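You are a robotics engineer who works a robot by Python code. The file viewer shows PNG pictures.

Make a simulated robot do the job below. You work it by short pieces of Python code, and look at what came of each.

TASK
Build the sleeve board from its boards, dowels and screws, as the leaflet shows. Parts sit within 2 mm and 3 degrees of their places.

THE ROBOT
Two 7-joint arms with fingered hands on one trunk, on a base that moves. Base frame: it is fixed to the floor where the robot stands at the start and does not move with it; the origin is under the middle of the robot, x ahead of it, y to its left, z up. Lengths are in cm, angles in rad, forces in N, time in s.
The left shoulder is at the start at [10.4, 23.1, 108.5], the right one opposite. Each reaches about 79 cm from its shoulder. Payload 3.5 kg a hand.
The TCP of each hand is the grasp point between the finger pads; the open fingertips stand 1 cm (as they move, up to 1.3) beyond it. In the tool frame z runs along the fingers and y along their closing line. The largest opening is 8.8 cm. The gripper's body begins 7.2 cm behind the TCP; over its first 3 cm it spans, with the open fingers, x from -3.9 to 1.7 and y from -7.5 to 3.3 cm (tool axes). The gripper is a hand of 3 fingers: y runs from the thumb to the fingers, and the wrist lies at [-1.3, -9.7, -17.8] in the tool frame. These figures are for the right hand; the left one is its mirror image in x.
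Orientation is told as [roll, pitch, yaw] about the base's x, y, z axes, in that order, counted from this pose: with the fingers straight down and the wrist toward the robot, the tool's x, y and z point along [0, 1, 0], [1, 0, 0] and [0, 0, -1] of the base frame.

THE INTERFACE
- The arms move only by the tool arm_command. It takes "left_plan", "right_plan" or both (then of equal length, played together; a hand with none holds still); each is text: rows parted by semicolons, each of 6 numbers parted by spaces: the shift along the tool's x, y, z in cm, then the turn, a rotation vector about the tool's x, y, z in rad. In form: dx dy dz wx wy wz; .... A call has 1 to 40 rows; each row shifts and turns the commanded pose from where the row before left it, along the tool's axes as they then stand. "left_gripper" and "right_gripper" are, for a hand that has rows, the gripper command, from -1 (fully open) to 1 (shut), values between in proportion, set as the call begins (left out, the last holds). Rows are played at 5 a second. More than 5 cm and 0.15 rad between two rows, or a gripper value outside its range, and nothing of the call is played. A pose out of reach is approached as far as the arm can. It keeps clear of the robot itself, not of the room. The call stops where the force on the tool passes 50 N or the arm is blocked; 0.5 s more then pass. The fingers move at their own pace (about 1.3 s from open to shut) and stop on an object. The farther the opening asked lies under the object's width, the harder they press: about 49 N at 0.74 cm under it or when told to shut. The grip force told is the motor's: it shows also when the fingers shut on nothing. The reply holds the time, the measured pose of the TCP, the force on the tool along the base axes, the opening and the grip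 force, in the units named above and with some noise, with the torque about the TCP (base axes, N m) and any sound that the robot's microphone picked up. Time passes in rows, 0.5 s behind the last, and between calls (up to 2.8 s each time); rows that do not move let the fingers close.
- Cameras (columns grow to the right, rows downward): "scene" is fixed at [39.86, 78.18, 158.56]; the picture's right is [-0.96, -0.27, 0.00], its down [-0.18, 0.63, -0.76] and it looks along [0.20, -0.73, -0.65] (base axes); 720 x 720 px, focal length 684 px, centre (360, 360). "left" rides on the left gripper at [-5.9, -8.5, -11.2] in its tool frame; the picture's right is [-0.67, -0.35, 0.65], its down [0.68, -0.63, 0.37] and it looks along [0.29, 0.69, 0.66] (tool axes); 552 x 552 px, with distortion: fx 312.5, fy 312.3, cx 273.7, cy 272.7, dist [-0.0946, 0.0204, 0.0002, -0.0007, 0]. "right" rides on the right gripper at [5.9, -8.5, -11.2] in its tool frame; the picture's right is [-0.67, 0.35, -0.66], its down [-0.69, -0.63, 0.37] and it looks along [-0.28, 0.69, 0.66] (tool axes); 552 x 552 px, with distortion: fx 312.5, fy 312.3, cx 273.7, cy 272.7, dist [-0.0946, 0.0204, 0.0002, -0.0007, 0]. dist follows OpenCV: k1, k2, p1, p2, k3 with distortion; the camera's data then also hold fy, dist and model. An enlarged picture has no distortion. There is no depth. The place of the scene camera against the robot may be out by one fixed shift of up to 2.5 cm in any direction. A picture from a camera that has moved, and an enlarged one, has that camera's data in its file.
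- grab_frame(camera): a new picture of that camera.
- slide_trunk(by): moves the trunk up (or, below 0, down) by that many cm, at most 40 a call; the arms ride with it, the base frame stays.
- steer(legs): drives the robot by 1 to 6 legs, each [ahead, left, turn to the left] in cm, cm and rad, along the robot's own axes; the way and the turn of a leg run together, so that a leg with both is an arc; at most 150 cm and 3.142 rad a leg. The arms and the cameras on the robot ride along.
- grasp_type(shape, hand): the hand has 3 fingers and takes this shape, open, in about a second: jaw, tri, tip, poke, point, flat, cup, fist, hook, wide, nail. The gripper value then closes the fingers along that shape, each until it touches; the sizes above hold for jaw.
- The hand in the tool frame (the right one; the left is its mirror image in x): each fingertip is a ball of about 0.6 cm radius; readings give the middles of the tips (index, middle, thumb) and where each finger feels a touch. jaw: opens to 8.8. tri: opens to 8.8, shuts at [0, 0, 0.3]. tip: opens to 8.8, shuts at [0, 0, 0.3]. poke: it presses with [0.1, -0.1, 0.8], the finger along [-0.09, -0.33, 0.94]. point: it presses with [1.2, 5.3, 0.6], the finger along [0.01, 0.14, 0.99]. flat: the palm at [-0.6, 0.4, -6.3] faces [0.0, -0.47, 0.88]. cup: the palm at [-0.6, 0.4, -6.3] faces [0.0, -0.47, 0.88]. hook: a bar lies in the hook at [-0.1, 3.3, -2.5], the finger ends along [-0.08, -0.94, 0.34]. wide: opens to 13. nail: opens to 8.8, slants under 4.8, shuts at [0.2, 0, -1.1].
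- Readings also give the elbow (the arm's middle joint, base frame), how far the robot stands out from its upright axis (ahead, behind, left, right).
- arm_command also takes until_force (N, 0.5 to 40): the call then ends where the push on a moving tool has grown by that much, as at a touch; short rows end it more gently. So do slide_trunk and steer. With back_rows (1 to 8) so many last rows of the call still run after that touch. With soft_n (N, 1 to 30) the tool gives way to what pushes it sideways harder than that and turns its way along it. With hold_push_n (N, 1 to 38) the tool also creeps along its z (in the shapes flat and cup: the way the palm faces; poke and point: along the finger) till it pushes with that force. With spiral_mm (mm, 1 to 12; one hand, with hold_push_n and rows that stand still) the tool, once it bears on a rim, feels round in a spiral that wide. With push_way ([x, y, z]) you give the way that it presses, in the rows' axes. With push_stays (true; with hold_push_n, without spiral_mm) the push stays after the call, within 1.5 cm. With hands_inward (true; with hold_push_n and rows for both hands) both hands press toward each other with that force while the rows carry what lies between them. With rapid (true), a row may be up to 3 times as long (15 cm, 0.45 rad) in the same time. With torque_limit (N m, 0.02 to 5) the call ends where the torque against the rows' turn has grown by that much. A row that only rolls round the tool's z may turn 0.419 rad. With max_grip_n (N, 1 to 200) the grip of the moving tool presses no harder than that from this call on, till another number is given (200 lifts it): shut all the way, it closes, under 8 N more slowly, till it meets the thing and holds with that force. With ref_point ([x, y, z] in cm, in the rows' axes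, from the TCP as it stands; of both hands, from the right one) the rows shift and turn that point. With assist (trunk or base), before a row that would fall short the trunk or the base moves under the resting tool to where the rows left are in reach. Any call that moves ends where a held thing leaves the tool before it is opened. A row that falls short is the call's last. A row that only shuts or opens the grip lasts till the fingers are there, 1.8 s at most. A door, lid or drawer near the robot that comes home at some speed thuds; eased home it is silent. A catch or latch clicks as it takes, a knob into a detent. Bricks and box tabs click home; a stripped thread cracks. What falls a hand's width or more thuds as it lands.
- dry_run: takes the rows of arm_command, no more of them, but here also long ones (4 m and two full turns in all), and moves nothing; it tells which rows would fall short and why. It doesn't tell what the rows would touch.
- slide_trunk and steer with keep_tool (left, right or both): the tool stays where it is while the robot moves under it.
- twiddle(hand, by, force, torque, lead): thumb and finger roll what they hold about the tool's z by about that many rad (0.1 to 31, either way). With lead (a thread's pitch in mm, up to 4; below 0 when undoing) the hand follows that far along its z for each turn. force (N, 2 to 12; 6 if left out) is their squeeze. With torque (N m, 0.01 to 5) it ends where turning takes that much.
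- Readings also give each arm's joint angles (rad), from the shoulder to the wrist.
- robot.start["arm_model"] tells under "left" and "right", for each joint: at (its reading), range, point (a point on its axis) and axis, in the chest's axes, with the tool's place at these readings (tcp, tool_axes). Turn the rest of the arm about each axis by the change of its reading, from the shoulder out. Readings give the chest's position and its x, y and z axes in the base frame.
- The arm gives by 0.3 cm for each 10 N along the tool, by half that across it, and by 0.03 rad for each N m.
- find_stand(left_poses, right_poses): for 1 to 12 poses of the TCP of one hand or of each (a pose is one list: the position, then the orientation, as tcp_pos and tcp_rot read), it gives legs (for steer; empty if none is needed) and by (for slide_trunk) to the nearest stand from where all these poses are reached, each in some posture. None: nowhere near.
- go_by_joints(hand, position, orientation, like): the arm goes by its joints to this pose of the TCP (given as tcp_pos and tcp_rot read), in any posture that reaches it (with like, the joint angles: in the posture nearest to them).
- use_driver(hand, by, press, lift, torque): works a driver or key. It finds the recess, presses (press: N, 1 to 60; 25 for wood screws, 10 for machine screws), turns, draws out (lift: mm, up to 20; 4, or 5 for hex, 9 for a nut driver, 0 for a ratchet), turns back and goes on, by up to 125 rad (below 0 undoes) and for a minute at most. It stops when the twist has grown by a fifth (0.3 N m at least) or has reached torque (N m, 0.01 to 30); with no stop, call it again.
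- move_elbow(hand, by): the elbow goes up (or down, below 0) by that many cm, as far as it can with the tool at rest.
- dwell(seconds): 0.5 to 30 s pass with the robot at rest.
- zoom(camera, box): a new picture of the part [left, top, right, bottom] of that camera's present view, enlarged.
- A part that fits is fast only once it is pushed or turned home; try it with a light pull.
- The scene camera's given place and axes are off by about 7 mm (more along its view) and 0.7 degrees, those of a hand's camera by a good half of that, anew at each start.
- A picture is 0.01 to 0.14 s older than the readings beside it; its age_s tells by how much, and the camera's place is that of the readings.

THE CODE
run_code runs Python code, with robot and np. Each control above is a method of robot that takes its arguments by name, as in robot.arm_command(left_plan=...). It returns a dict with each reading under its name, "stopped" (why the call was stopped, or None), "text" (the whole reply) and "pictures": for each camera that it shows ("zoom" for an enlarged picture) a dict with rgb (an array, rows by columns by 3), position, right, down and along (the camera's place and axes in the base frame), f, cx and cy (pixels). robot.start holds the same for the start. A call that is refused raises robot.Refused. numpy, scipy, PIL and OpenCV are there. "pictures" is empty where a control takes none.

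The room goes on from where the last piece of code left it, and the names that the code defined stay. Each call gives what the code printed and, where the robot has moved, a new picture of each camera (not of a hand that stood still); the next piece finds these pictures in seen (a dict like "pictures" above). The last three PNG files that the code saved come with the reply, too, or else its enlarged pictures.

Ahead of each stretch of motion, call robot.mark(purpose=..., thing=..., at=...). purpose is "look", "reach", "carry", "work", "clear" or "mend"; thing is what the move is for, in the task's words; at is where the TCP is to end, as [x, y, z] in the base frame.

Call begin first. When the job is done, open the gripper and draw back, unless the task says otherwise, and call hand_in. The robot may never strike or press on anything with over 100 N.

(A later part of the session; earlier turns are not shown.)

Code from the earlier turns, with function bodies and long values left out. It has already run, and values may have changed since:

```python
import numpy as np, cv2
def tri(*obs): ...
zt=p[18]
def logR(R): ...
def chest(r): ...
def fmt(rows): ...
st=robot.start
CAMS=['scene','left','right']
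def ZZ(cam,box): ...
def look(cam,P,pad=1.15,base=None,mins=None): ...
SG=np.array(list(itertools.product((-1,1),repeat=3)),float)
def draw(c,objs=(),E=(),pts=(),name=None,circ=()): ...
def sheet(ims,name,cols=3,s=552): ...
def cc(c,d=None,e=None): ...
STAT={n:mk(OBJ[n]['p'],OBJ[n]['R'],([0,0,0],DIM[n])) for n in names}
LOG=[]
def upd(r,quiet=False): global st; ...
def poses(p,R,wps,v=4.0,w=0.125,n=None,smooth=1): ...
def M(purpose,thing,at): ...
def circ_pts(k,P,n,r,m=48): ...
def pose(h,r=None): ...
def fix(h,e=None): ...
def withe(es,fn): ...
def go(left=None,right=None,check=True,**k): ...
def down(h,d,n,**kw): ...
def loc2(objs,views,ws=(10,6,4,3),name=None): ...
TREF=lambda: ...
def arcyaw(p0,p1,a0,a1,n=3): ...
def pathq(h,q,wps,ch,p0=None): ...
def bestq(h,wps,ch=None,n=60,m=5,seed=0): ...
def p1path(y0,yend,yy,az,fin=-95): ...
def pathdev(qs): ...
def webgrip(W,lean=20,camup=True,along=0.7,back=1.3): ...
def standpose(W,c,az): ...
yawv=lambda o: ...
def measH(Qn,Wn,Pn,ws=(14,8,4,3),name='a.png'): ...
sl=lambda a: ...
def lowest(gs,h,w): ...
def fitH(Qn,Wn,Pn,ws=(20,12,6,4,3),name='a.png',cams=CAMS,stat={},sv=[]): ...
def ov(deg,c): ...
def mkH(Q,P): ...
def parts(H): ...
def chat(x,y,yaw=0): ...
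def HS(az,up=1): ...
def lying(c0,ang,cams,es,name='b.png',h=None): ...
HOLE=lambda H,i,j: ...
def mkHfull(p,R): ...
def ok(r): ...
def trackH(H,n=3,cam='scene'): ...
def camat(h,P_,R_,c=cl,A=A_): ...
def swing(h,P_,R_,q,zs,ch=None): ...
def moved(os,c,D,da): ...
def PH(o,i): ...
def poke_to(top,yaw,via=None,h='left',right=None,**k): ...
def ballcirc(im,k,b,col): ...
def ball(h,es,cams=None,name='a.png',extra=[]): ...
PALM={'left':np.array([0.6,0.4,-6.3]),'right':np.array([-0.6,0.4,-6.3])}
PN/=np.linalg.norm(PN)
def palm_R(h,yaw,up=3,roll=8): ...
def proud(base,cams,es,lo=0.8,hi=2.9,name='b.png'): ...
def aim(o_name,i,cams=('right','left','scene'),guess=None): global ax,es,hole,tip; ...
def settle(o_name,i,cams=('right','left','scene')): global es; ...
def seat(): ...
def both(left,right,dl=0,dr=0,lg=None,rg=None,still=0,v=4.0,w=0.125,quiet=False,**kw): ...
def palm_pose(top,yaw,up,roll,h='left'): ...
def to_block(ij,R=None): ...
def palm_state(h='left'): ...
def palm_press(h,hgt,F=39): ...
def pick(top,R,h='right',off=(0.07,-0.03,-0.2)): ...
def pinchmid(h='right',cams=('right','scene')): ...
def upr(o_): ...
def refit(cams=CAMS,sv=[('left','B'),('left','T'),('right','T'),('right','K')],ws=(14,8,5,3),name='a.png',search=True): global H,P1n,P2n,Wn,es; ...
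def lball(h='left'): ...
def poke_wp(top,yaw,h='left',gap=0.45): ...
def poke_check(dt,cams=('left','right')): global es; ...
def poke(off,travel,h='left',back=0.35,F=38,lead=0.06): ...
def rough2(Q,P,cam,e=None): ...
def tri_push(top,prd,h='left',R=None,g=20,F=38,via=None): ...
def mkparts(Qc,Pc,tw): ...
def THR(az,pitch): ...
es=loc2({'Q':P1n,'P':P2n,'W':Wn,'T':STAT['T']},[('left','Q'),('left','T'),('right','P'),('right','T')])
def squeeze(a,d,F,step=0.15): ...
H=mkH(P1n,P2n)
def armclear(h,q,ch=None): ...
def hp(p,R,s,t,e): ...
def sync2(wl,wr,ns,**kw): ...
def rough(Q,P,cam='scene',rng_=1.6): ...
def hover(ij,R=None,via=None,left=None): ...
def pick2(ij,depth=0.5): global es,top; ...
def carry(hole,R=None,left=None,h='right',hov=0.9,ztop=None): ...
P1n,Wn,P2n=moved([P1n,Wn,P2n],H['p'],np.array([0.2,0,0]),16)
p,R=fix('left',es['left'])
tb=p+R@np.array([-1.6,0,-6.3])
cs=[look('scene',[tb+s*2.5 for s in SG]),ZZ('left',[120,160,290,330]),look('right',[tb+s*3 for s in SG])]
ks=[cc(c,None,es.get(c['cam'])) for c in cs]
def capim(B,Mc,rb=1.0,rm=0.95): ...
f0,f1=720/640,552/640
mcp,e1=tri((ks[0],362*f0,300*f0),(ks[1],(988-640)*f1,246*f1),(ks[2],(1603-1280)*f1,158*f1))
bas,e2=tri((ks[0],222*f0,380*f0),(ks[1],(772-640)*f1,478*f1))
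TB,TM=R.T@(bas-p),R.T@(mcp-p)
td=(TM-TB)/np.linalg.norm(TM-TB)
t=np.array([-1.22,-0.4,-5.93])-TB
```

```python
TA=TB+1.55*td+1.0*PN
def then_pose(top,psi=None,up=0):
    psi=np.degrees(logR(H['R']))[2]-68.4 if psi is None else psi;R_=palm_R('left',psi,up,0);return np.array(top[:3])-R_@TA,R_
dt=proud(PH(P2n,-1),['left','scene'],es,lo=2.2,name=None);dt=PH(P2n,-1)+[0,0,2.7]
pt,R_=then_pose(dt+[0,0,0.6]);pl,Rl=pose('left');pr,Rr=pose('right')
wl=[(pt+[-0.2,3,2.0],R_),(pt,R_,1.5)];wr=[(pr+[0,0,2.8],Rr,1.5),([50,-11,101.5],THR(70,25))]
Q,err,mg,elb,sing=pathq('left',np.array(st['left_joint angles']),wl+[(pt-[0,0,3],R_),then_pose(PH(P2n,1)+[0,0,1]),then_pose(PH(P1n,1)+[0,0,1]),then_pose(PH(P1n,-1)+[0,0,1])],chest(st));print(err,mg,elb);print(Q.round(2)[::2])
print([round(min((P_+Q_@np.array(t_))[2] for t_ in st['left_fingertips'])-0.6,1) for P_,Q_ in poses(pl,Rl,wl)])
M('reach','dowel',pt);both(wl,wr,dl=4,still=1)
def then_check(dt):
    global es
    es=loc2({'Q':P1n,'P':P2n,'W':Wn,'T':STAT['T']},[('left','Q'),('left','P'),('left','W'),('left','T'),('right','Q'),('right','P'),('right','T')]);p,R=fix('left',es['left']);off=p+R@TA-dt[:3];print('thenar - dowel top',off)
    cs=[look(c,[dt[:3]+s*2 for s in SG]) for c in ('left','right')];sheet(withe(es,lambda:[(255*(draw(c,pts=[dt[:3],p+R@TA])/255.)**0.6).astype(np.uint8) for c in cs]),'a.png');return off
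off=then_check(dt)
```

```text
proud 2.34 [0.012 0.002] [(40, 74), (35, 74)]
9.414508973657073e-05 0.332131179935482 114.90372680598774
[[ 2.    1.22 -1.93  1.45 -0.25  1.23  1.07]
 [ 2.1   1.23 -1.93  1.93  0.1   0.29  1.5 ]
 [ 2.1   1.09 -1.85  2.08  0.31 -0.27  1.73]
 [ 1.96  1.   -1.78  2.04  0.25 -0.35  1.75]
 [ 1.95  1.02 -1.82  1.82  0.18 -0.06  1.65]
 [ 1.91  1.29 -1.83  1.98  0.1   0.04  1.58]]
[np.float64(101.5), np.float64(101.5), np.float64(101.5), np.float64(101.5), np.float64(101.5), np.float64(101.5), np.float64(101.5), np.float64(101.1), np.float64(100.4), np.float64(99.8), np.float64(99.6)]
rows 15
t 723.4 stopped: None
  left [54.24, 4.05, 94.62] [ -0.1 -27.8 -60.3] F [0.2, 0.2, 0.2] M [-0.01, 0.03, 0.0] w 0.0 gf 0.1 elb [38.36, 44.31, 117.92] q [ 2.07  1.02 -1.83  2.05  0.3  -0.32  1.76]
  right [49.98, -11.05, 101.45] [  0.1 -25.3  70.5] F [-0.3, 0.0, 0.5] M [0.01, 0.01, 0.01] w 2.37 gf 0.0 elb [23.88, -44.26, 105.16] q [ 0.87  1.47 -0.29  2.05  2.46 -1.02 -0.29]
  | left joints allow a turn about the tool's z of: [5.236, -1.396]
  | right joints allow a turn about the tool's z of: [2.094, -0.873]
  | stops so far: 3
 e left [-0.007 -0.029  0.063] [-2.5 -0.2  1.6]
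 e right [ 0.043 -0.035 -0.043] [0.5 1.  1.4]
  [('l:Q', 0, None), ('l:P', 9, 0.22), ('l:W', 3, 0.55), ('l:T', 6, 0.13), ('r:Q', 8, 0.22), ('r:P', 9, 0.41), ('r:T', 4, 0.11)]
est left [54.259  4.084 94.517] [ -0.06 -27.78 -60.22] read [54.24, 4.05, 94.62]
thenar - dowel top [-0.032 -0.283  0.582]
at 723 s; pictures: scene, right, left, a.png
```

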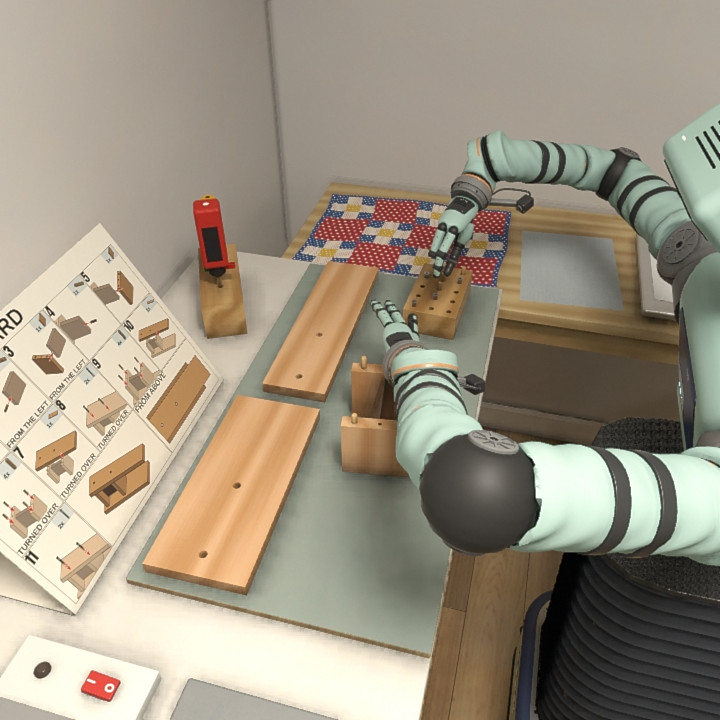

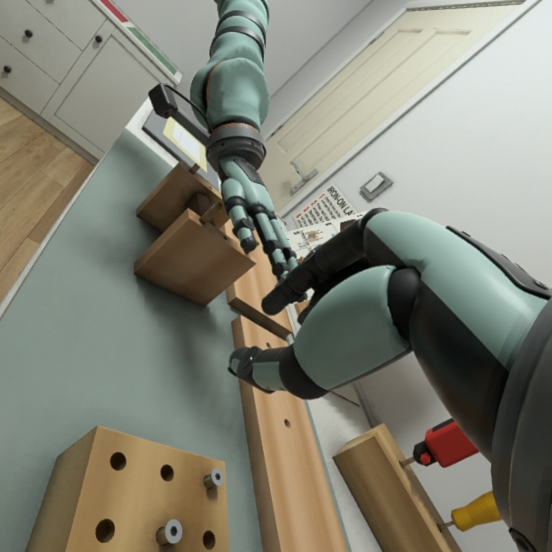

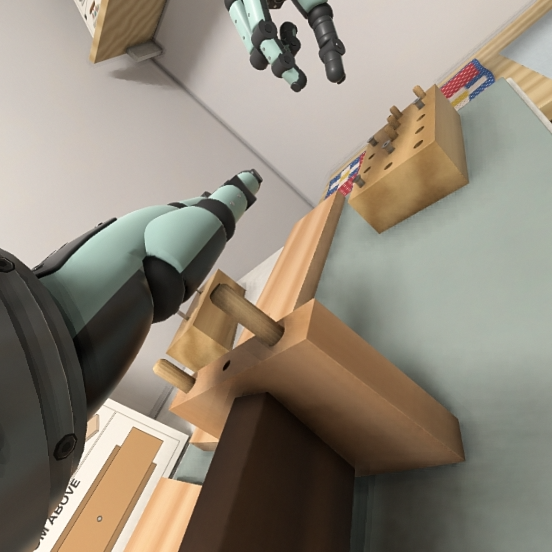

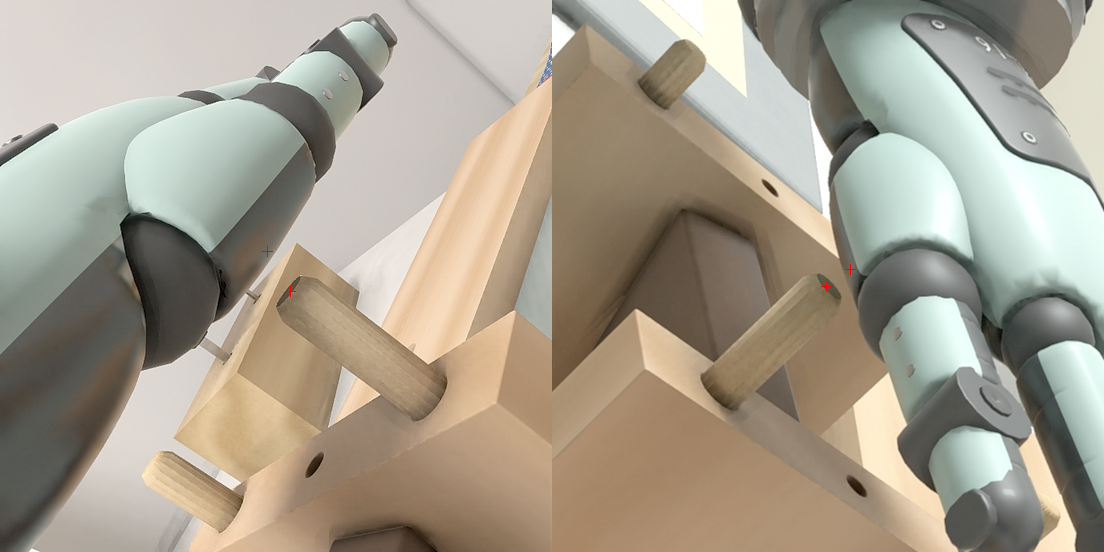

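```python
def then_press(off,prd,F=39):
    p,R=pose('left');gap=off[2];d=gap+prd-1.1+2.2;n=int(np.ceil(d/0.3));M('work','dowel',p-[0,0,gap+prd-1.1])
    D=[np.r_[-off[0],-off[1]*0.5,-0.25]]+[np.array([0,0,-(d-0.25)/n])]*n
    r=ok(upd(robot.arm_command(left_plan=fmt([np.r_[R.T@x,0,0,0] for x in D]),until_force=F),True));p,R=pose('left')
    print('thenar over post %.2f'%((p+R@TA)[2]-zt-9),'F',st['left_contact_force'],'touch',st.get('left_touch') if 'left_touch' in r['text'] else None,(r['stopped'] or '')[:60]);return r
then_press(off,2.7)
cs=[look(c,[dt[:3]-[0,0,1.4]+s*2 for s in SG]) for c in ('left','right')];sheet([(255*(c['rgb']/255.)**0.6).astype(np.uint8) for c in cs],'a.png')
```

```text
thenar over post -0.15 F [7.5, -0.7, 21.6] touch [None, None, [-1.46, -0.9, -6.62]]
at 727 s; pictures: scene, left, a.png
```

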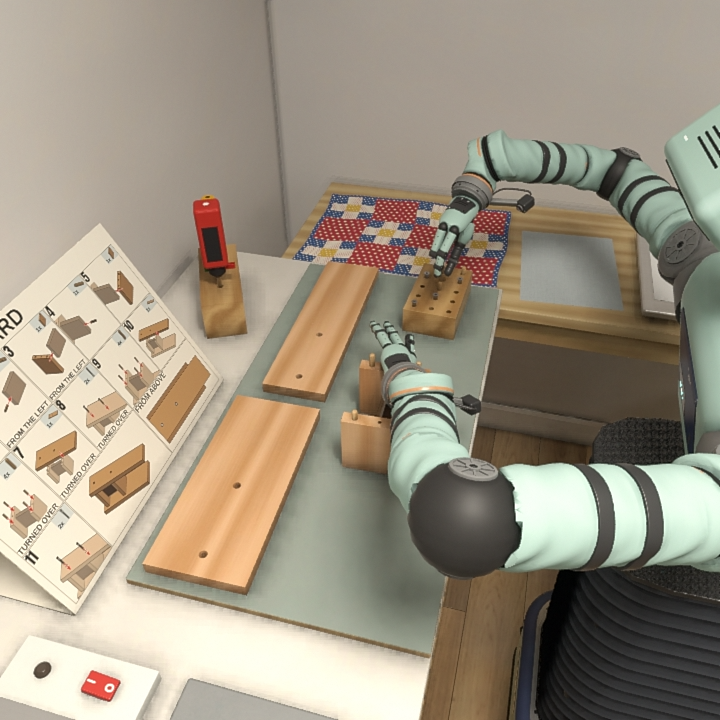

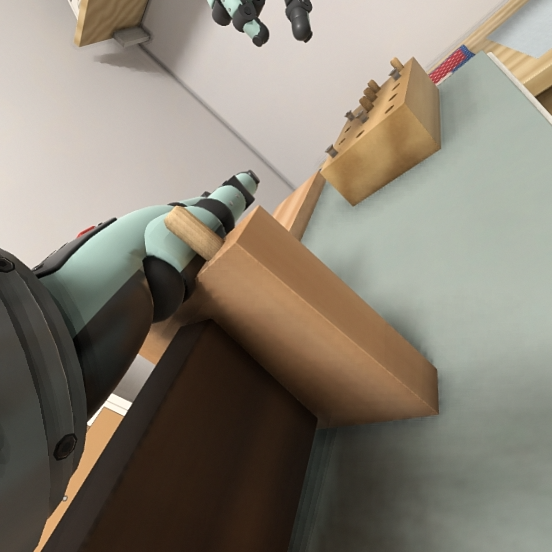

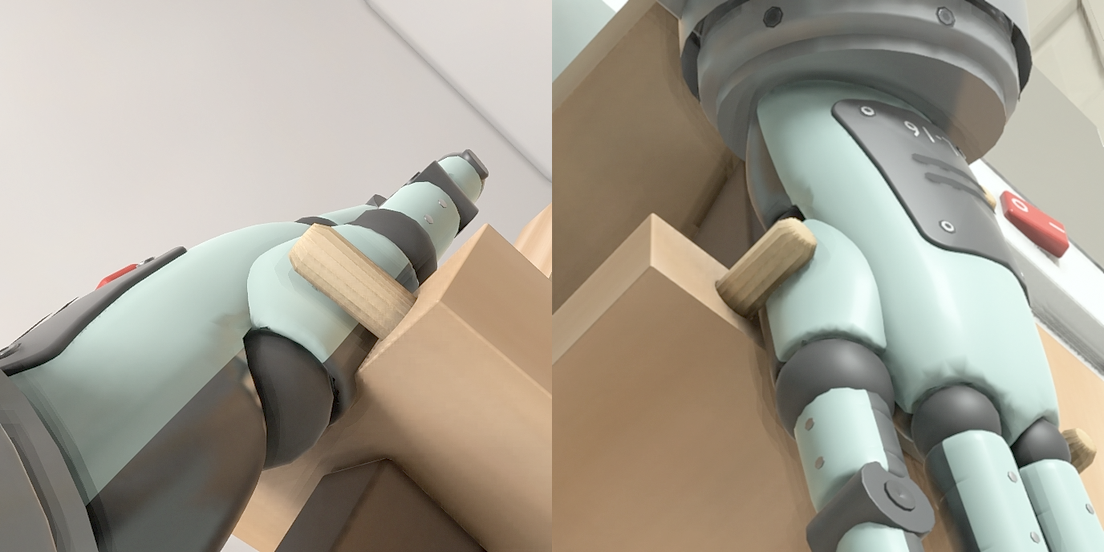

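```python
p,R=pose('left');M('mend','dowel',p+[0,0,4])
ok(go(left=[(p+[0.25,0,0.6],R,0.6),(p+[0.3,0.3,4.2],R,1.5)],still=1,check=False))
for l in LOG:
    for h_ in ('left','right'):
        if l.get(h_+'_shape')=='poke' and l['clock']<420 and (h_+'_contact_force') in l and abs(l[h_+'_contact_force'][2])>2:
            P_,R_=pose(h_,l);print(l['clock'],h_,l[h_+'_contact_force'],l[h_+'_fingertips'][0],(P_+R_@l[h_+'_fingertips'][0]).round(2),(l['stopped'] or '')[:50])
P1n,Wn,P2n=moved([P1n,Wn,P2n],*rough2(P1n,P2n,'right'));refit(search=False)
for o_,i in ((P2n,-1),(P2n,1)): proud(PH(o_,i),['left','right'],es,name=None)
```

```text
rows 7
t 730.0 stopped: None
  left [54.39, 4.58, 94.23] [  0.  -28.1 -60.3] F [1.1, 0.1, 0.3] M [0.0, -0.02, -0.03] w 0.0 gf 0.1 elb [38.2, 45.07, 117.31] q [ 2.04  1.03 -1.81  2.05  0.31 -0.31  1.72]
  | left joints allow a turn about the tool's z of: [5.236, -1.396]
  | stops so far: 3
91.8 right [-0.2, 0.8, 18.1] [0.2, -0.08, 0.19] [54.79 14.13 98.02] 
92.5 right [-0.3, 0.7, 19.9] [0.2, -0.08, 0.19] [54.9  14.13 97.95] 
93.4 right [-0.6, -1.4, 31.0] [0.22, -0.01, 0.16] [54.74 14.28 97.6 ] 
96.6 right [-0.1, 0.0, 11.4] [0.2, 0.02, 0.17] [54.77 14.28 98.14] 
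98.4 right [0.0, -0.7, 36.2] [0.23, 0.1, 0.33] [54.8  14.39 97.65] 
104.9 right [2.9, -2.3, 24.1] [0.23, 0.1, 0.33] [55.22 14.11 96.56] 
108.1 right [1.4, 1.1, 9.3] [0.23, 0.1, 0.33] [54.94 14.03 97.85] 
111.5 right [0.3, -0.2, 6.6] [0.18, -0.07, 0.27] [54.79 14.2  97.65] stopped in row 14 (right hand): the force on the t
297.7 left [-2.2, 3.4, 19.4] [-0.13, 0.31, 0.27] [55.42 18.98 98.54] 
299.1 left [-2.2, 1.8, 20.6] [-0.12, 0.4, 0.3] [55.52 18.91 98.51] 
300.7 left [-2.8, -2.0, 21.0] [-0.06, 0.54, 0.38] [55.58 19.05 98.44] 
302.7 left [2.4, -0.2, 5.9] [-0.17, -0.21, 0.17] [55.16 19.49 98.45] stopped in row 7 (left hand): the force on the too
374.8 left [0.7, 0.4, 5.0] [-0.22, 0.07, 0.2] [50.61 12.37 99.53] stopped in row 19 (left hand): the force on the to
rough right [-0.6 -0.1  0. ] -6.0
Q [52.847 18.236 91.675] d [ 0.122 -0.292 -0.   ] drot [ 0.   -0.   -0.28] sd [0.008 0.009 1.   ] [5.73 5.73 0.17]
W [53.063 12.69  91.684] d [ 0.231 -0.141  0.009] drot [ 0.03 -4.54 -0.98] sd [0.011 0.035 0.017] [0.37 0.18 0.2 ]
P [53.222  7.405 91.675] d [ 0.049 -0.324 -0.   ] drot [-0.   -0.   -0.44] sd [0.008 0.01  1.   ] [5.73 5.73 0.12]
 e left [ 0.107 -0.124 -0.072] [-1.2 -0.5  0.1]
 e right [0.071 0.081 0.081] [-0.5 -1.7 -0.1]
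  [('s:Q', 5, 0.19), ('s:W', 5, 0.66), ('s:P', 5, 0.42), ('l:Q', 0, None), ('l:W', 3, 0.48), ('l:P', 8, 0.21), ('r:Q', 6, 0.3), ('r:W', 4, 0.26), ('r:P', 9, 0.23), ('l:B', 2, 0.06), ('l:T', 7, 0.12), ('r:T', 4, 0.32), ('r:K', 5, 0.25)]
H [53.034 12.82  91.675] yaw 1.98 spacing 10.837 Q,P along web -5.55 5.29 web twist -13.66
proud 1.73 [0.019 0.008] [(43, 74), (67, 74)]
proud 1.99 [-0.013  0.002] [(42, 74), (14, 74)]
at 730 s; pictures: scene, left, a.png
```

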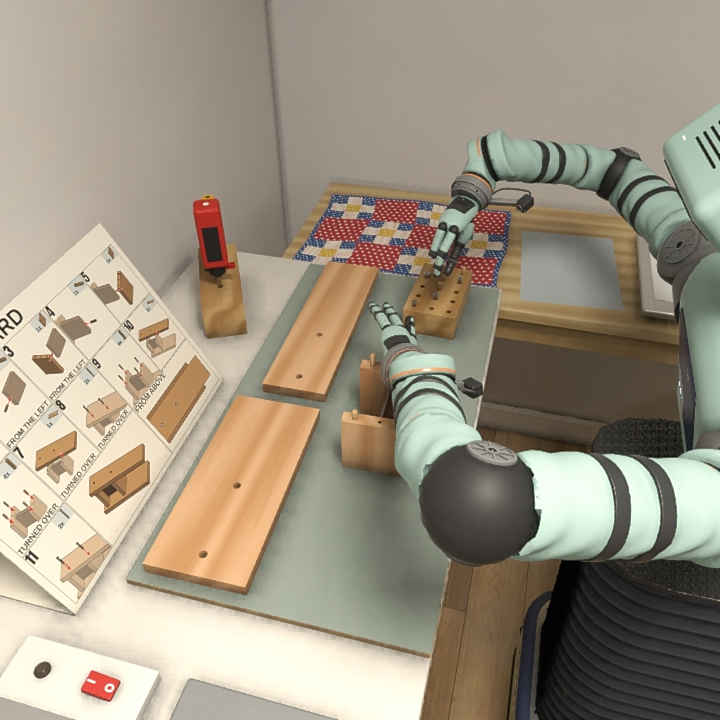

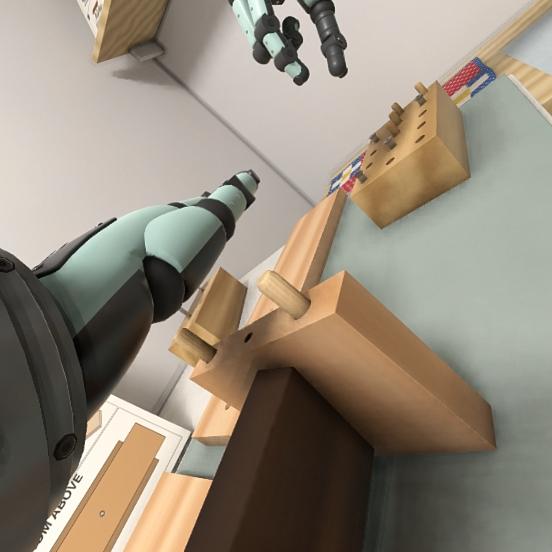

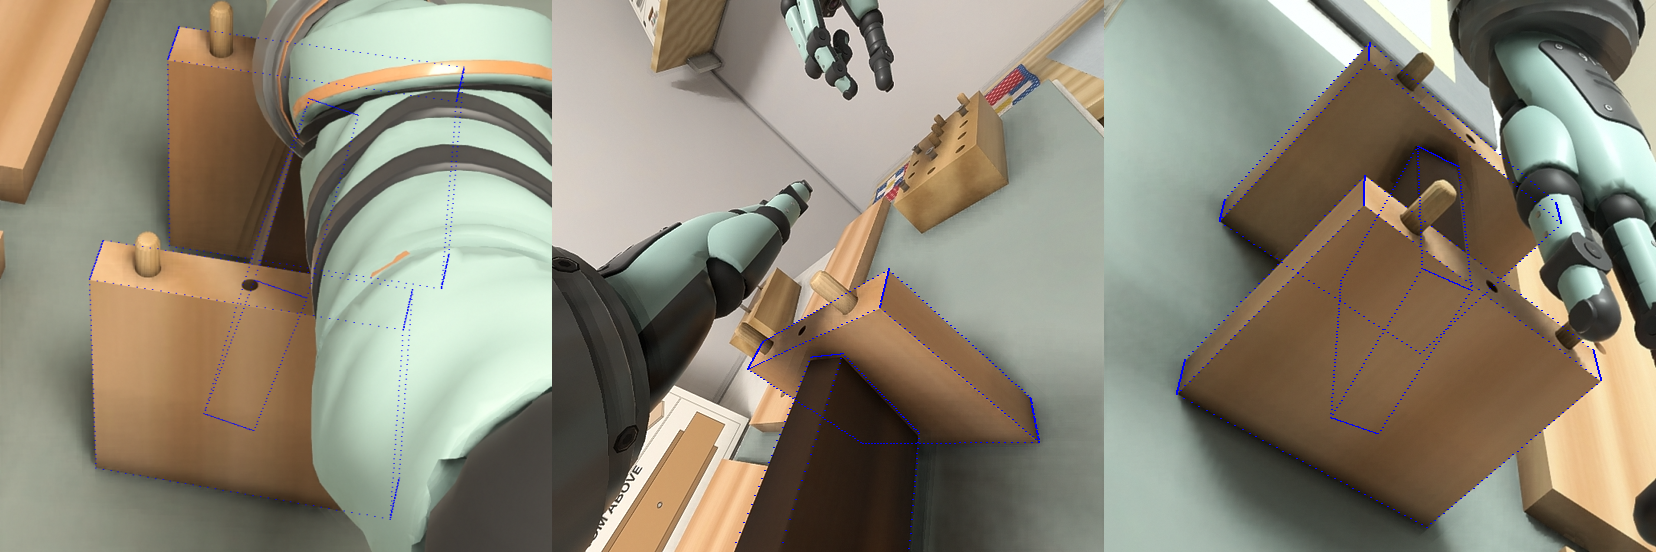

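```python
import inspect
from PIL import Image
a_=robot.grab_frame(camera='scene')['pictures']['scene']['rgb'];b_=robot.grab_frame(camera='left')['pictures']['left']['rgb'];c__=robot.grab_frame(camera='right')['pictures']['right']['rgb']
Image.fromarray(a_).save('s.png');Image.fromarray(np.hstack([b_,c__])).save('h.png')
```

```text
at 730 s; pictures: s.png, h.png
```

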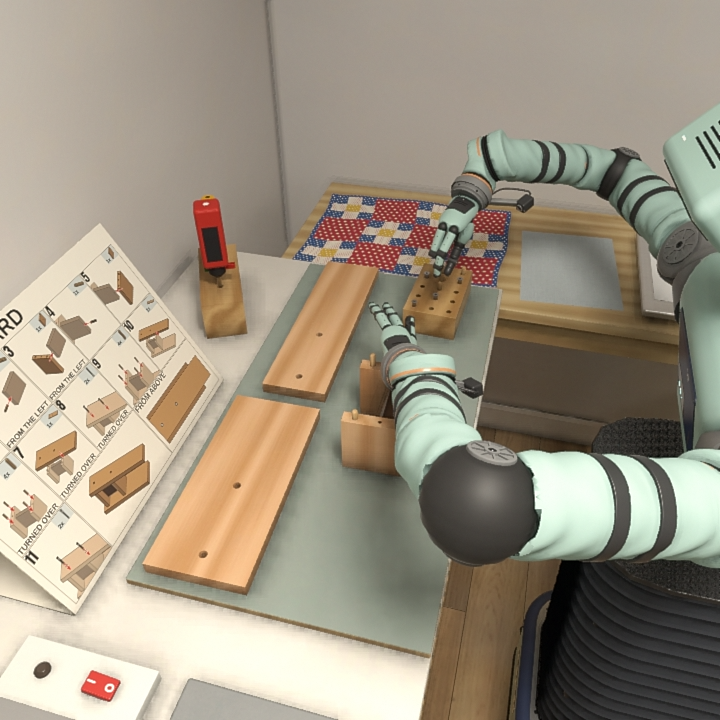

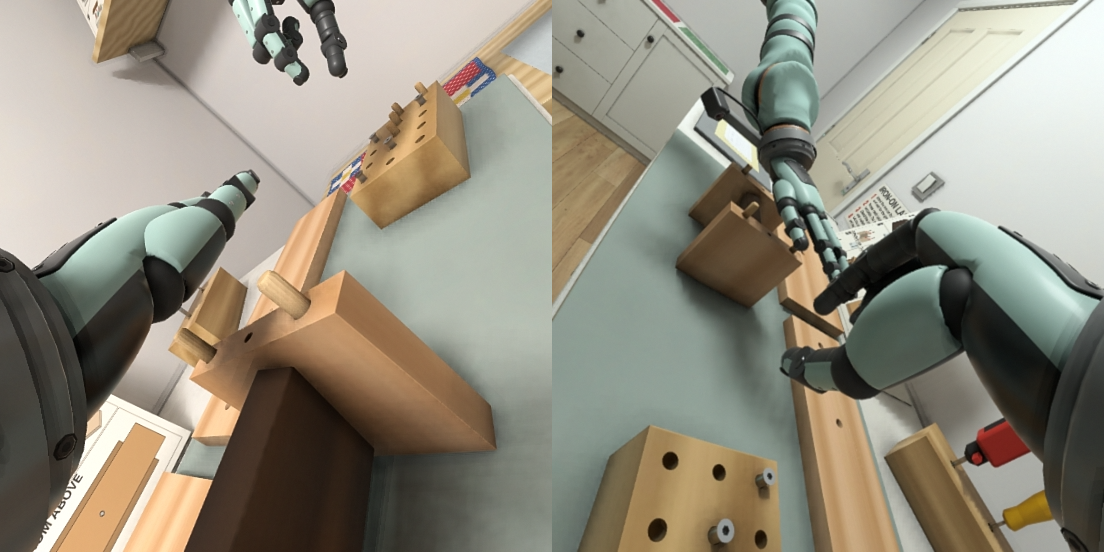

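```python
print(type(LOG),len(LOG),type(LOG[-1]))
l_=LOG[-1]
print(l_.keys() if isinstance(l_,dict) else l_)
for i_,l_ in enumerate(LOG):
    if i_<len(LOG)-60: continue
    d_=l_ if isinstance(l_,dict) else l_[-1]
    try:
        print(i_,d_.get('time') or d_.get('t'),np.round(d_['left_tcp_pos'],2),np.round(np.degrees(d_['left_tcp_rot']),0),np.round(d_['left_contact_force'],1),np.round(d_['left_ft_torque'],2),d_.get('left_touch'),(d_.get('stopped') or '')[:20])
    except Exception as e_: print(i_,e_)
```

```text
<class 'list'> 229 <class 'dict'>
dict_keys(['stopped', 'text', 'clock', 'left_tcp_pos', 'left_tcp_rot', 'left_contact_force', 'left_ft_torque', 'left_grip_width', 'left_gripper_force', 'left_shape', 'left_fingertips', 'left_joint angles', 'left_elbow', 'right_tcp_pos', 'right_tcp_rot', 'right_contact_force', 'right_ft_torque', 'right_grip_width', 'right_gripper_force', 'right_shape', 'right_fingertips', 'right_joint angles', 'right_elbow', "left joints allow a turn about the tool's z of", 'trunk travel left (down, up)', 'robot x, y, heading', 'stands out', 'chest position', 'chest axes', 'stops so far'])
169 None [59.17 21.59 99.62] [  -6.  -29. -104.] [-0.2  0.5 -0.1] [-0.01 -0.02  0.01] None 
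170 None [ 48.53  16.55 100.11] [  -5.  -19. -104.] [ 0.7  0.8 -1.3] [-0.01 -0.02 -0.02] None 
171 None [ 48.73  15.85 100.06] [  -6.  -19. -104.] [0.2 0.2 1.2] [-0.01  0.02 -0.03] None 
172 None [48.59 15.85 96.85] [  -5.  -19. -104.] [ 0. -1.  3.] [0.03 0.02 0.  ] [[-0.24, 0.01, 0.66], None, None] 
173 None [ 59.06  22.96 100.26] [  -6.  -29. -104.] [-0.7 -0.2 -0.5] [-0.03  0.03  0.  ] None 
174 None [ 59.06  22.94 100.25] [  -6.  -29. -104.] [-0.5  0.6 -0.6] [0.   0.01 0.02] None 
175 None [46.47 14.65 94.14] [  -9.  -31. -101.] [ 0.3 -0.3 -0.5] [0.02 0.   0.01] None 
176 None [46.23 15.09 91.76] [  -8.  -30. -101.] [ 2.1  0.5 28.8] [ 0.54 -0.62 -0.03] None 
177 None [58.11 23.68 95.75] [ -10.  -32. -100.] [1.  0.  0.5] [ 0.02  0.02 -0.03] None 
178 None [58.03 23.57 95.73] [ -10.  -32. -100.] [ 0.5  0.8 -0.1] [0.03 0.01 0.05] None 
179 None [58.02 23.58 95.74] [ -10.  -32. -100.] [ 0.2  0.8 -0.3] [-0.02  0.04 -0.01] None 
180 None [60.09 29.44 96.37] [ -10.  -31. -100.] [-0.5 -0.1 -0.2] [-0.03  0.01  0.04] None 
181 None [60.05 29.43 96.38] [ -10.  -31. -100.] [-0.1 -0.7  0.4] [0.03 0.01 0.04] None 
182 None [59.94 29.49 96.23] [ -10.  -31. -100.] [0.5 0.9 0.4] [-0.02  0.01 -0.01] None 
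183 None [59.97 29.51 96.21] [ -10.  -31. -100.] [-0.2 -0.6  0.1] [ 0.    0.04 -0.03] None 
184 None [52.11 15.4  94.53] [-16. -33. -97.] [ 0.6 -0.4 -1. ] [ 0.02  0.   -0.02] None 
185 None [52.45 15.02 91.62] [-16. -32. -98.] [ 7.  -2.4 27.7] [ 0.89 -0.22 -0.32] None 
186 None [52.6  15.18 91.22] [-15. -30. -98.] [ 0.2 -2.1  7.8] [ 0.35 -0.13 -0.06] None stopped in row 5 (le
187 None [45.79 14.98 92.6 ] [-12. -32. -99.] [0.2 0.5 0.3] [ 0.   -0.01  0.01] None 
188 None [46.38 14.96 91.11] [ -12.  -30. -100.] [ 2.2 -2.8  7.6] [ 0.36 -0.02 -0.05] [None, None, [-1.22, -0.4, -5.93]] stopped in row 12 (l
189 None [56.96 24.84 96.11] [-10. -32. -95.] [0.8 0.5 0.7] [0.02 0.01 0.01] None 
190 None [56.91 24.8  96.15] [-10. -32. -95.] [ 0.2 -0.1  1.3] [0.01 0.02 0.03] None 
191 None [56.97 24.81 96.15] [-10. -32. -95.] [ 0.  -0.5  0.1] [ 0.   -0.02  0.  ] None 
192 None [56.98 24.83 96.12] [-10. -32. -95.] [ 0.8 -0.4  0.8] [0.   0.01 0.  ] None 
193 None [56.97 24.76 96.17] [-10. -32. -95.] [-0.5 -0.7  0.5] [0.   0.04 0.03] None stopped in row 5 (ri
194 None [56.98 24.82 96.13] [-10. -32. -95.] [ 0.7 -0.2  0.3] [ 0.02  0.01 -0.02] None 
195 None [56.98 24.83 96.13] [-10. -32. -95.] [-0.1  0.1  1. ] [ 0.01 -0.03 -0.02] None 
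196 None [56.98 24.82 96.13] [-10. -32. -95.] [-0.5 -1.  -0.7] [ 0.01 -0.02  0.  ] None 
197 None [56.98 24.83 96.13] [-10. -32. -95.] [-0.3 -0.8 -0.3] [ 0.   -0.03  0.  ] None 
198 None [56.97 24.83 96.14] [-10. -32. -95.] [ 0.1 -0.1  0.7] [ 0.01  0.01 -0.02] None 
199 None [56.97 24.87 96.18] [-10. -32. -95.] [-0.3  0.7 -0.9] [ 0.02 -0.02 -0.03] None 
200 None [56.97 24.86 96.18] [-10. -32. -95.] [-0.3 -0.7  0. ] [-0.03  0.   -0.01] None 
201 None [56.97 24.86 96.17] [-10. -32. -95.] [-0.2  0.2  0.4] [ 0.   -0.01 -0.02] None stopped in row 9 (ri
202 None [56.97 24.86 96.17] [-10. -32. -95.] [-0.7 -0.1  0. ] [0.01 0.01 0.02] None 
203 None [ 53.93   5.14 100.12] [  -6.  -19. -104.] [0.1 0.8 0. ] [ 0.    0.02 -0.04] None 
204 None [53.91  5.86 96.9 ] [  -6.  -19. -104.] [ 0.6  1.6 11.4] [-0.07  0.   -0.02] [[0.03, 0.14, 0.81], None, None] 
205 None [ 54.2    5.37 102.51] [   0.    0. -105.] [ 0.1 -0.1  0.9] [ 0.02 -0.02 -0.01] None 
206 None [ 54.18   5.35 102.53] [   0.    0. -105.] [-0.5 -0.2  0. ] [-0.02  0.    0.03] None 
207 None [ 54.19   5.35 102.52] [   0.    0. -105.] [-0.2 -0.2 -0.3] [-0.01 -0.02  0.  ] None 
208 None [52.91  5.3  98.  ] [   0.    0. -105.] [-0.3  0.1  0.2] [0.05 0.01 0.  ] None 
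209 None [52.89  5.32 98.02] [   0.    0. -105.] [-0.3  0.2 -0.7] [-0.02 -0.02  0.01] None 
210 None [ 52.72   5.12 101.53] [   0.    0. -105.] [-0.3 -1.   0.2] [-0.02  0.03  0.02] None 
211 None [ 52.73   5.13 101.48] [   0.    0. -105.] [ 0.6 -0.6  1.3] [ 0.    0.   -0.02] None 
212 None [55.29 16.07 94.4 ] [  -0.  -48. -118.] [-0.4  1.1  0.1] [ 0.   -0.04  0.02] None 
213 None [54.86 14.76 94.76] [   0.  -48. -118.] [0.  0.5 0. ] [-0.03 -0.02  0.03] None 
214 None [54.34 13.7  94.92] [   0.  -47. -118.] [12.5 20.1  1.1] [ 0.6  -0.28  0.08] [None, [0.28, 4.11, -0.08], [-0.02, -3.82, 0.5]] 
215 None [54.44 16.81 94.73] [  -0.  -47. -104.] [ 4.9 17.5 -0.5] [ 0.45 -0.07  0.  ] [None, None, [0.02, -3.41, 0.57]] 
216 None [55.01 19.77 99.6 ] [  -0.  -48. -104.] [ 0.4 -0.2 -0.8] [-0.02 -0.03  0.01] None 
217 None [59.61 26.93 96.43] [  -0.  -28. -105.] [ 0.5  0.1 -0.3] [-0.04  0.    0.01] None 
218 None [59.39 26.79 96.65] [  -0.  -28. -105.] [-0.4  0.7  0.1] [-0.03  0.02  0.02] None 
219 None [59.38 26.77 96.65] [  -0.  -28. -105.] [-0.3 -0.5  0.3] [ 0.02 -0.03 -0.01] None 
220 None [59.39 26.77 96.65] [  -0.  -28. -105.] [-0.3  0.2 -0.2] [-0.01 -0.01 -0.01] None 
221 None [59.39 26.79 96.65] [  -0.  -28. -105.] [ 0.4 -0.3 -0.2] [ 0.01  0.02 -0.01] None 
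222 None [59.59 27.03 96.56] [  -0.  -28. -105.] [ 0.1 -0.2  0.5] [-0.01  0.   -0.01] None 
223 None [59.6  27.03 96.56] [  -0.  -28. -105.] [0.5 0.1 0.5] [-0.05  0.01 -0.01] None 
224 None [59.59 27.02 96.56] [  -0.  -28. -105.] [1.4 0.3 0.6] [-0.01  0.03  0.02] None stopped in row 9 (ri
225 None [59.6  27.03 96.56] [  -0.  -28. -105.] [ 0.8  0.  -0.4] [-0.01 -0.02 -0.01] None 
226 None [54.24  4.05 94.62] [ -0. -28. -60.] [0.2 0.2 0.2] [-0.01  0.03  0.  ] None 
227 None [54.34  4.37 91.01] [ -1. -27. -60.] [ 7.5 -0.7 21.6] [ 0.59  1.06 -0.19] [None, None, [-1.46, -0.9, -6.62]] 
228 None [54.39  4.58 94.23] [  0. -28. -60.] [1.1 0.1 0.3] [ 0.   -0.02 -0.03] None
at 730 s; pictures: none, as the robot has not moved
```

```python
refit(search=False)
tPn=proud(PH('P',-1),['left','right'],es)
p,R=palm_pose(tPn,-62,1,8);print(p,np.degrees(logR(pose('left')[1].T@R)),pose('left')[0])
print('thenar',p+R@TA-[0,0,zt+9],'cam',p+R@np.array([-5.9,-8.5,-11.2]))
```

```text
Q [52.846 18.237 91.675] d [-0.001  0.002 -0.   ] drot [-0.    0.   -0.01] sd [0.008 0.009 1.   ] [5.73 5.73 0.18]
W [52.997 12.853 91.723] d [-0.065  0.163  0.048] drot [-3.06 -0.85 -4.03] sd [0.021 0.03  0.024] [0.54 0.27 0.44]
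P [53.224  7.417 91.675] d [ 0.002  0.012 -0.   ] drot [-0.   -0.   -0.16] sd [0.008 0.011 1.   ] [5.73 5.73 0.13]
 e left [ 0.099 -0.102 -0.078] [-0.6 -0.3  0.2]
 e right [0.075 0.072 0.078] [-0.6 -1.7 -0.2]
  [('s:Q', 5, 0.17), ('s:W', 2, 0.15), ('s:P', 4, 0.31), ('l:Q', 0, None), ('l:W', 5, 0.83), ('l:P', 9, 0.1), ('r:Q', 6, 0.34), ('r:W', 2, 0.83), ('r:P', 9, 0.27), ('l:B', 2, 0.07), ('l:T', 7, 0.14), ('r:T', 4, 0.35), ('r:K', 5, 0.25)]
H [53.035 12.827 91.675] yaw 2.00 spacing 10.827 Q,P along web -5.37 5.41 web twist -14.26
Traceback (most recent call last):
  File "code262", line 2, in <module>
    tPn=proud(PH('P',-1),['left','right'],es)
              ~~^^^^^^^^
  File "code199", line 21, in PH
    v=o['R'][:,1]*np.sign(o['R'][2,1]);u=o['R'][:,0]*np.sign(o['R'][0,0]);return o['p']+3.3*i*u+4.5*v
      ~^^^^^
TypeError: string indices must be integers, not 'str'
at 730 s; pictures: a.png
```

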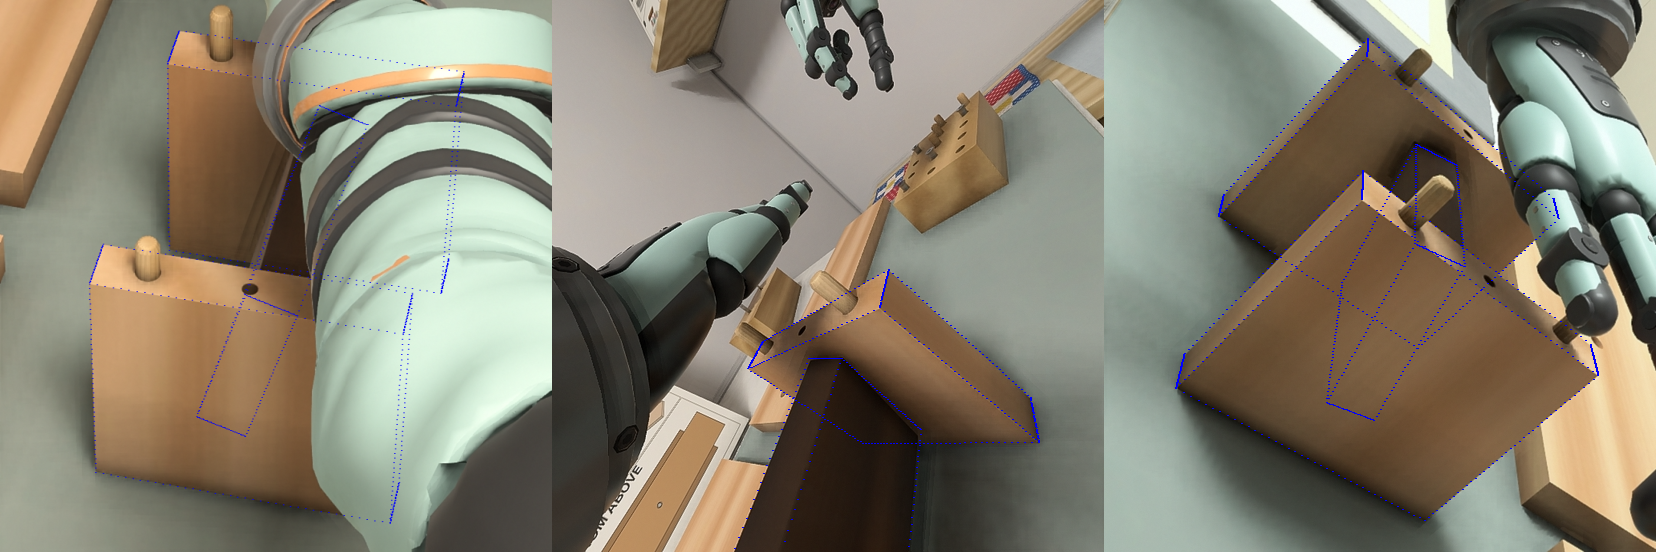

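```python
_,Wn,_=mkparts(P1n['p'],P2n['p'],-13.7) if True else (0,Wn,0)
print(Wn['p'],Wn['R'].round(2))
tPn=proud(PH(P2n,-1),['left','right'],es)
p,R=palm_pose(tPn,-62,1,8);print(p,np.degrees(logR(pose('left')[1].T@R)),pose('left')[0])
print('thenar',p+R@TA-[0,0,zt+9],'cam',p+R@np.array([-5.9,-8.5,-11.2]))
```

```text
[53.035 12.827 91.675] [[-0.24  0.03  0.97]
 [-0.01 -1.    0.03]
 [ 0.97 -0.    0.24]]
proud 1.73 [0.02  0.004] [(41, 74), (67, 74)]
[49.497  4.341 92.346] [-0.909 -7.914 -2.193] [54.39  4.58 94.23]
thenar [46.93   7.882  1.145] cam [39.01  13.361 98.761]
at 730 s; pictures: b.png
```

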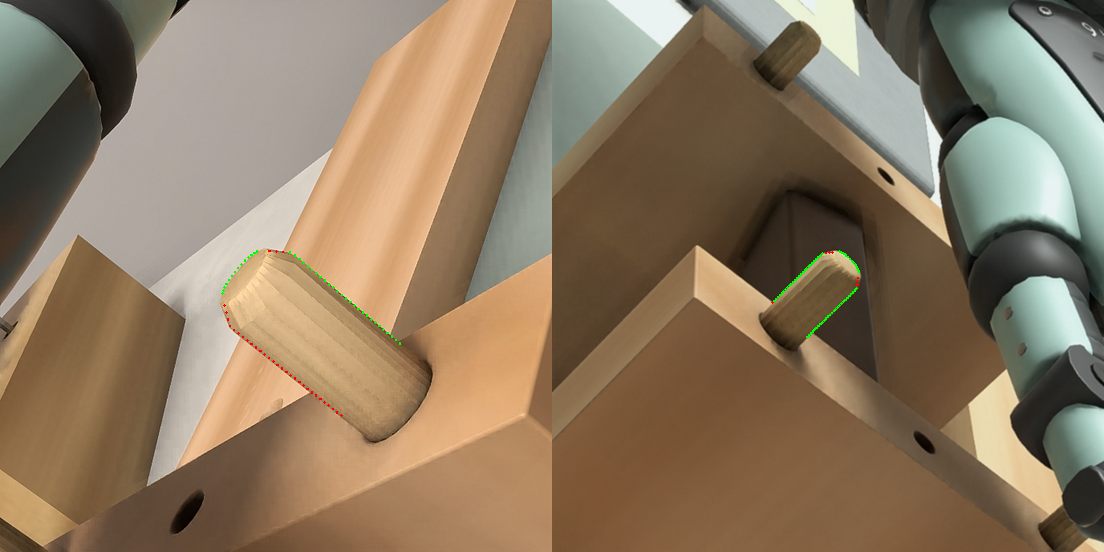

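```python
def hpush(h,F=36,n=12):
    R_=pose(h)[1];r=ok(upd(robot.arm_command(**{h+'_plan':fmt([np.zeros(6)]*n)},hold_push_n=F,push_way=list(R_.T@np.array([0,0,-1.]))),True));print(r['text'][:600]);return r
p,R=palm_pose(tPn,-62,1,8)
M('reach','dowel',p+[0,0,0.3]);ok(go(left=[(p+[0.8,0,1.6],R),(p+[0,0,0.3],R,0.6)],quiet=True))
M('work','dowel',p-[0,0,0.8]);hpush('left',36,14);palm_state()
```

```text
clock: 734.4
left_tcp_pos: [49.46, 4.38, 91.36]
left_tcp_rot: [-0.13, -0.487, -1.019]
left_contact_force: [2.4, -1.0, 35.6]
left_mean force: [1.76, -1.19, 26.24]
left_ft_torque: [1.04, -0.02, -0.05]
left_grip_width: 0.0
left_gripper_force: 0.0
left_shape: flat
left_fingertips: [[-0.94, 8.21, -2.15], [0.97, 8.88, -1.6], [-3.41, 4.79, -3.98]]
left_joint angles: [1.855, 1.059, -1.702, 2.171, 0.276, -0.368, 1.744]
left_elbow: [38.4, 46.53, 113.0]
right_tcp_pos: [49.86, -10.99, 101.52]
right_tcp_rot: [-0.003, -0.445, 1.23]
right_contact_force: [-0.1, 0.2, -0.3]
right_mean force: [0.01, -0.11, 0.06]
palm over post 0.82 contact at [49.9   7.14] F [ 2.4 -1.  35.6]
at 735 s; pictures: scene, left
```

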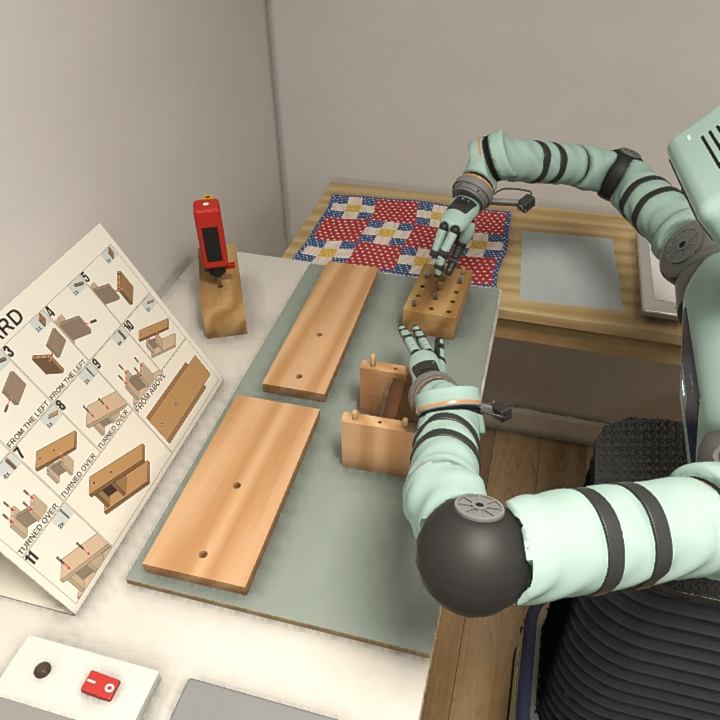

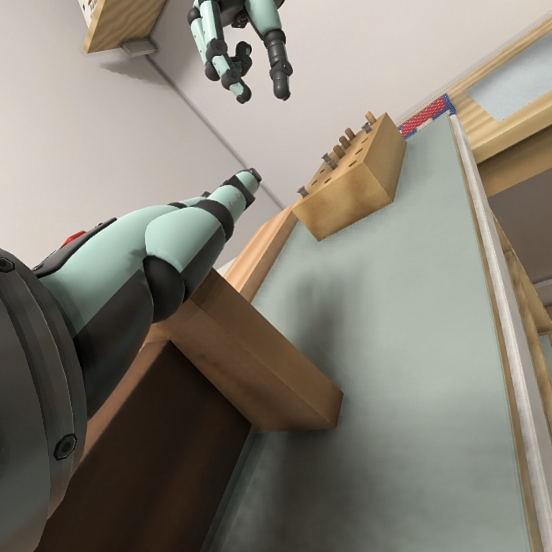

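```python
print(st['text'][600:])
b0=PH(P2n,-1);c=look('right',[b0+[0,0,1]+s*np.array([2.5,2.5,2.5]) for s in SG]);Image.fromarray(c['rgb']).save('b.png')
for i_ in (176,185):
    l_=LOG[i_];R_=None
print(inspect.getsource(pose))
```

```text
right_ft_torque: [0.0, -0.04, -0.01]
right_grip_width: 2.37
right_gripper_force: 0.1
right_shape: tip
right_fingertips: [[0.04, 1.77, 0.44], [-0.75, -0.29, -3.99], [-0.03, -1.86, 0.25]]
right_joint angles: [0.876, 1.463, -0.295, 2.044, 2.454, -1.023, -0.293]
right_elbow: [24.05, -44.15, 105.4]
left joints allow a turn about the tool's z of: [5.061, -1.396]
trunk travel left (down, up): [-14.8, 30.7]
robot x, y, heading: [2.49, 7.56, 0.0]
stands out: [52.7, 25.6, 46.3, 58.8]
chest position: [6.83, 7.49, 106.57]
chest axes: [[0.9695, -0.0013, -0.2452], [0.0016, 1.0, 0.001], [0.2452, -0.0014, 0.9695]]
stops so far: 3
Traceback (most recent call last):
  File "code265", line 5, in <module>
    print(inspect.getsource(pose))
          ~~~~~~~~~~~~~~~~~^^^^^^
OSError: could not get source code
at 735 s; pictures: b.png
```

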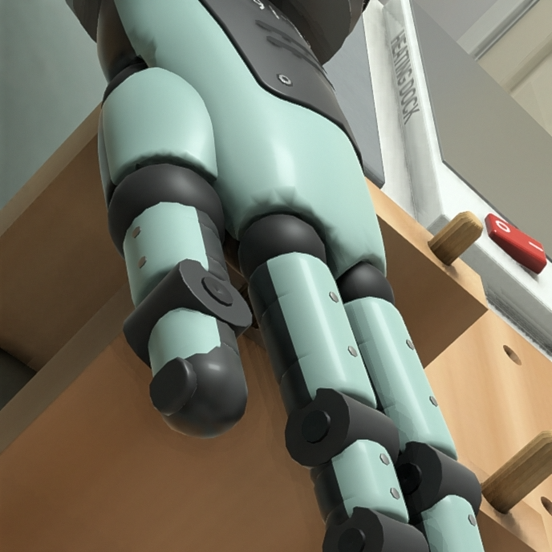

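```python
p,R=pose('left');M('clear','dowel',p+[0,0,2.6]);z0=p[2];ok(down('left',-2.6,3));print('rose',pose('left')[0][2]-z0)
tPf=PH(P2n,1)+[0,0,2.0]
p,R=palm_pose(tPf,-62,1,8);p0=pose('left')[0];print(p,p0)
M('reach','dowel',p+[0,0,0.6]);ok(go(left=[(np.r_[p0[:2]*0.6+p[:2]*0.4,p[2]+1.3],R),(p+[-0.6,0,1.2],R),(p+[0,0,0.7],R,0.6)],quiet=True))
W_=Wn;refit(search=False);Wn=mkparts(P1n['p'],P2n['p'],-13.7)[1]
tPn=proud(PH(P2n,-1),['left','right'],es)
```

```text
[49.52, 4.48, 92.61] [0.6, -0.3, -0.1] [None, None, [-1.46, -0.9, -6.62]] [-0.94, 8.21, -2.15] None []
rose 1.25
[56.072  4.574 92.616] [49.52  4.48 92.61]
Q [52.794 18.244 91.675] d [-0.052  0.007 -0.   ] drot [-0.   -0.    0.68] sd [0.008 0.012 1.   ] [5.73 5.73 0.21]
W [52.98  12.919 91.732] d [-0.055  0.092  0.057] drot [0.96 0.82 0.69] sd [0.017 0.034 0.019] [0.33 0.18 0.29]
P [53.253  7.471 91.675] d [ 0.03   0.054 -0.   ] drot [ 0.   -0.    0.36] sd [0.006 0.014 1.   ] [5.73 5.73 0.13]
 e left [-0.027  0.001 -0.012] [-0.2  0.  -1.1]
 e right [ 0.155 -0.024  0.092] [ 1.4 -1.8  0.1]
  [('s:Q', 4, 0.2), ('s:W', 1, 1.3), ('s:P', 6, 0.34), ('l:Q', 0, None), ('l:W', 5, 0.2), ('l:P', 9, 0.11), ('r:Q', 6, 0.35), ('r:W', 4, 0.42), ('r:P', 9, 0.39), ('l:B', 2, 0.21), ('l:T', 7, 0.07), ('r:T', 4, 0.28), ('r:K', 5, 0.29)]
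H [53.024 12.858 91.675] yaw 2.44 spacing 10.783 Q,P along web -5.33 5.45 web twist -12.91
proud 1.33 [0.017 0.001] [(50, 74), (66, 74)]
at 737 s; pictures: scene, left, a.png, b.png
```

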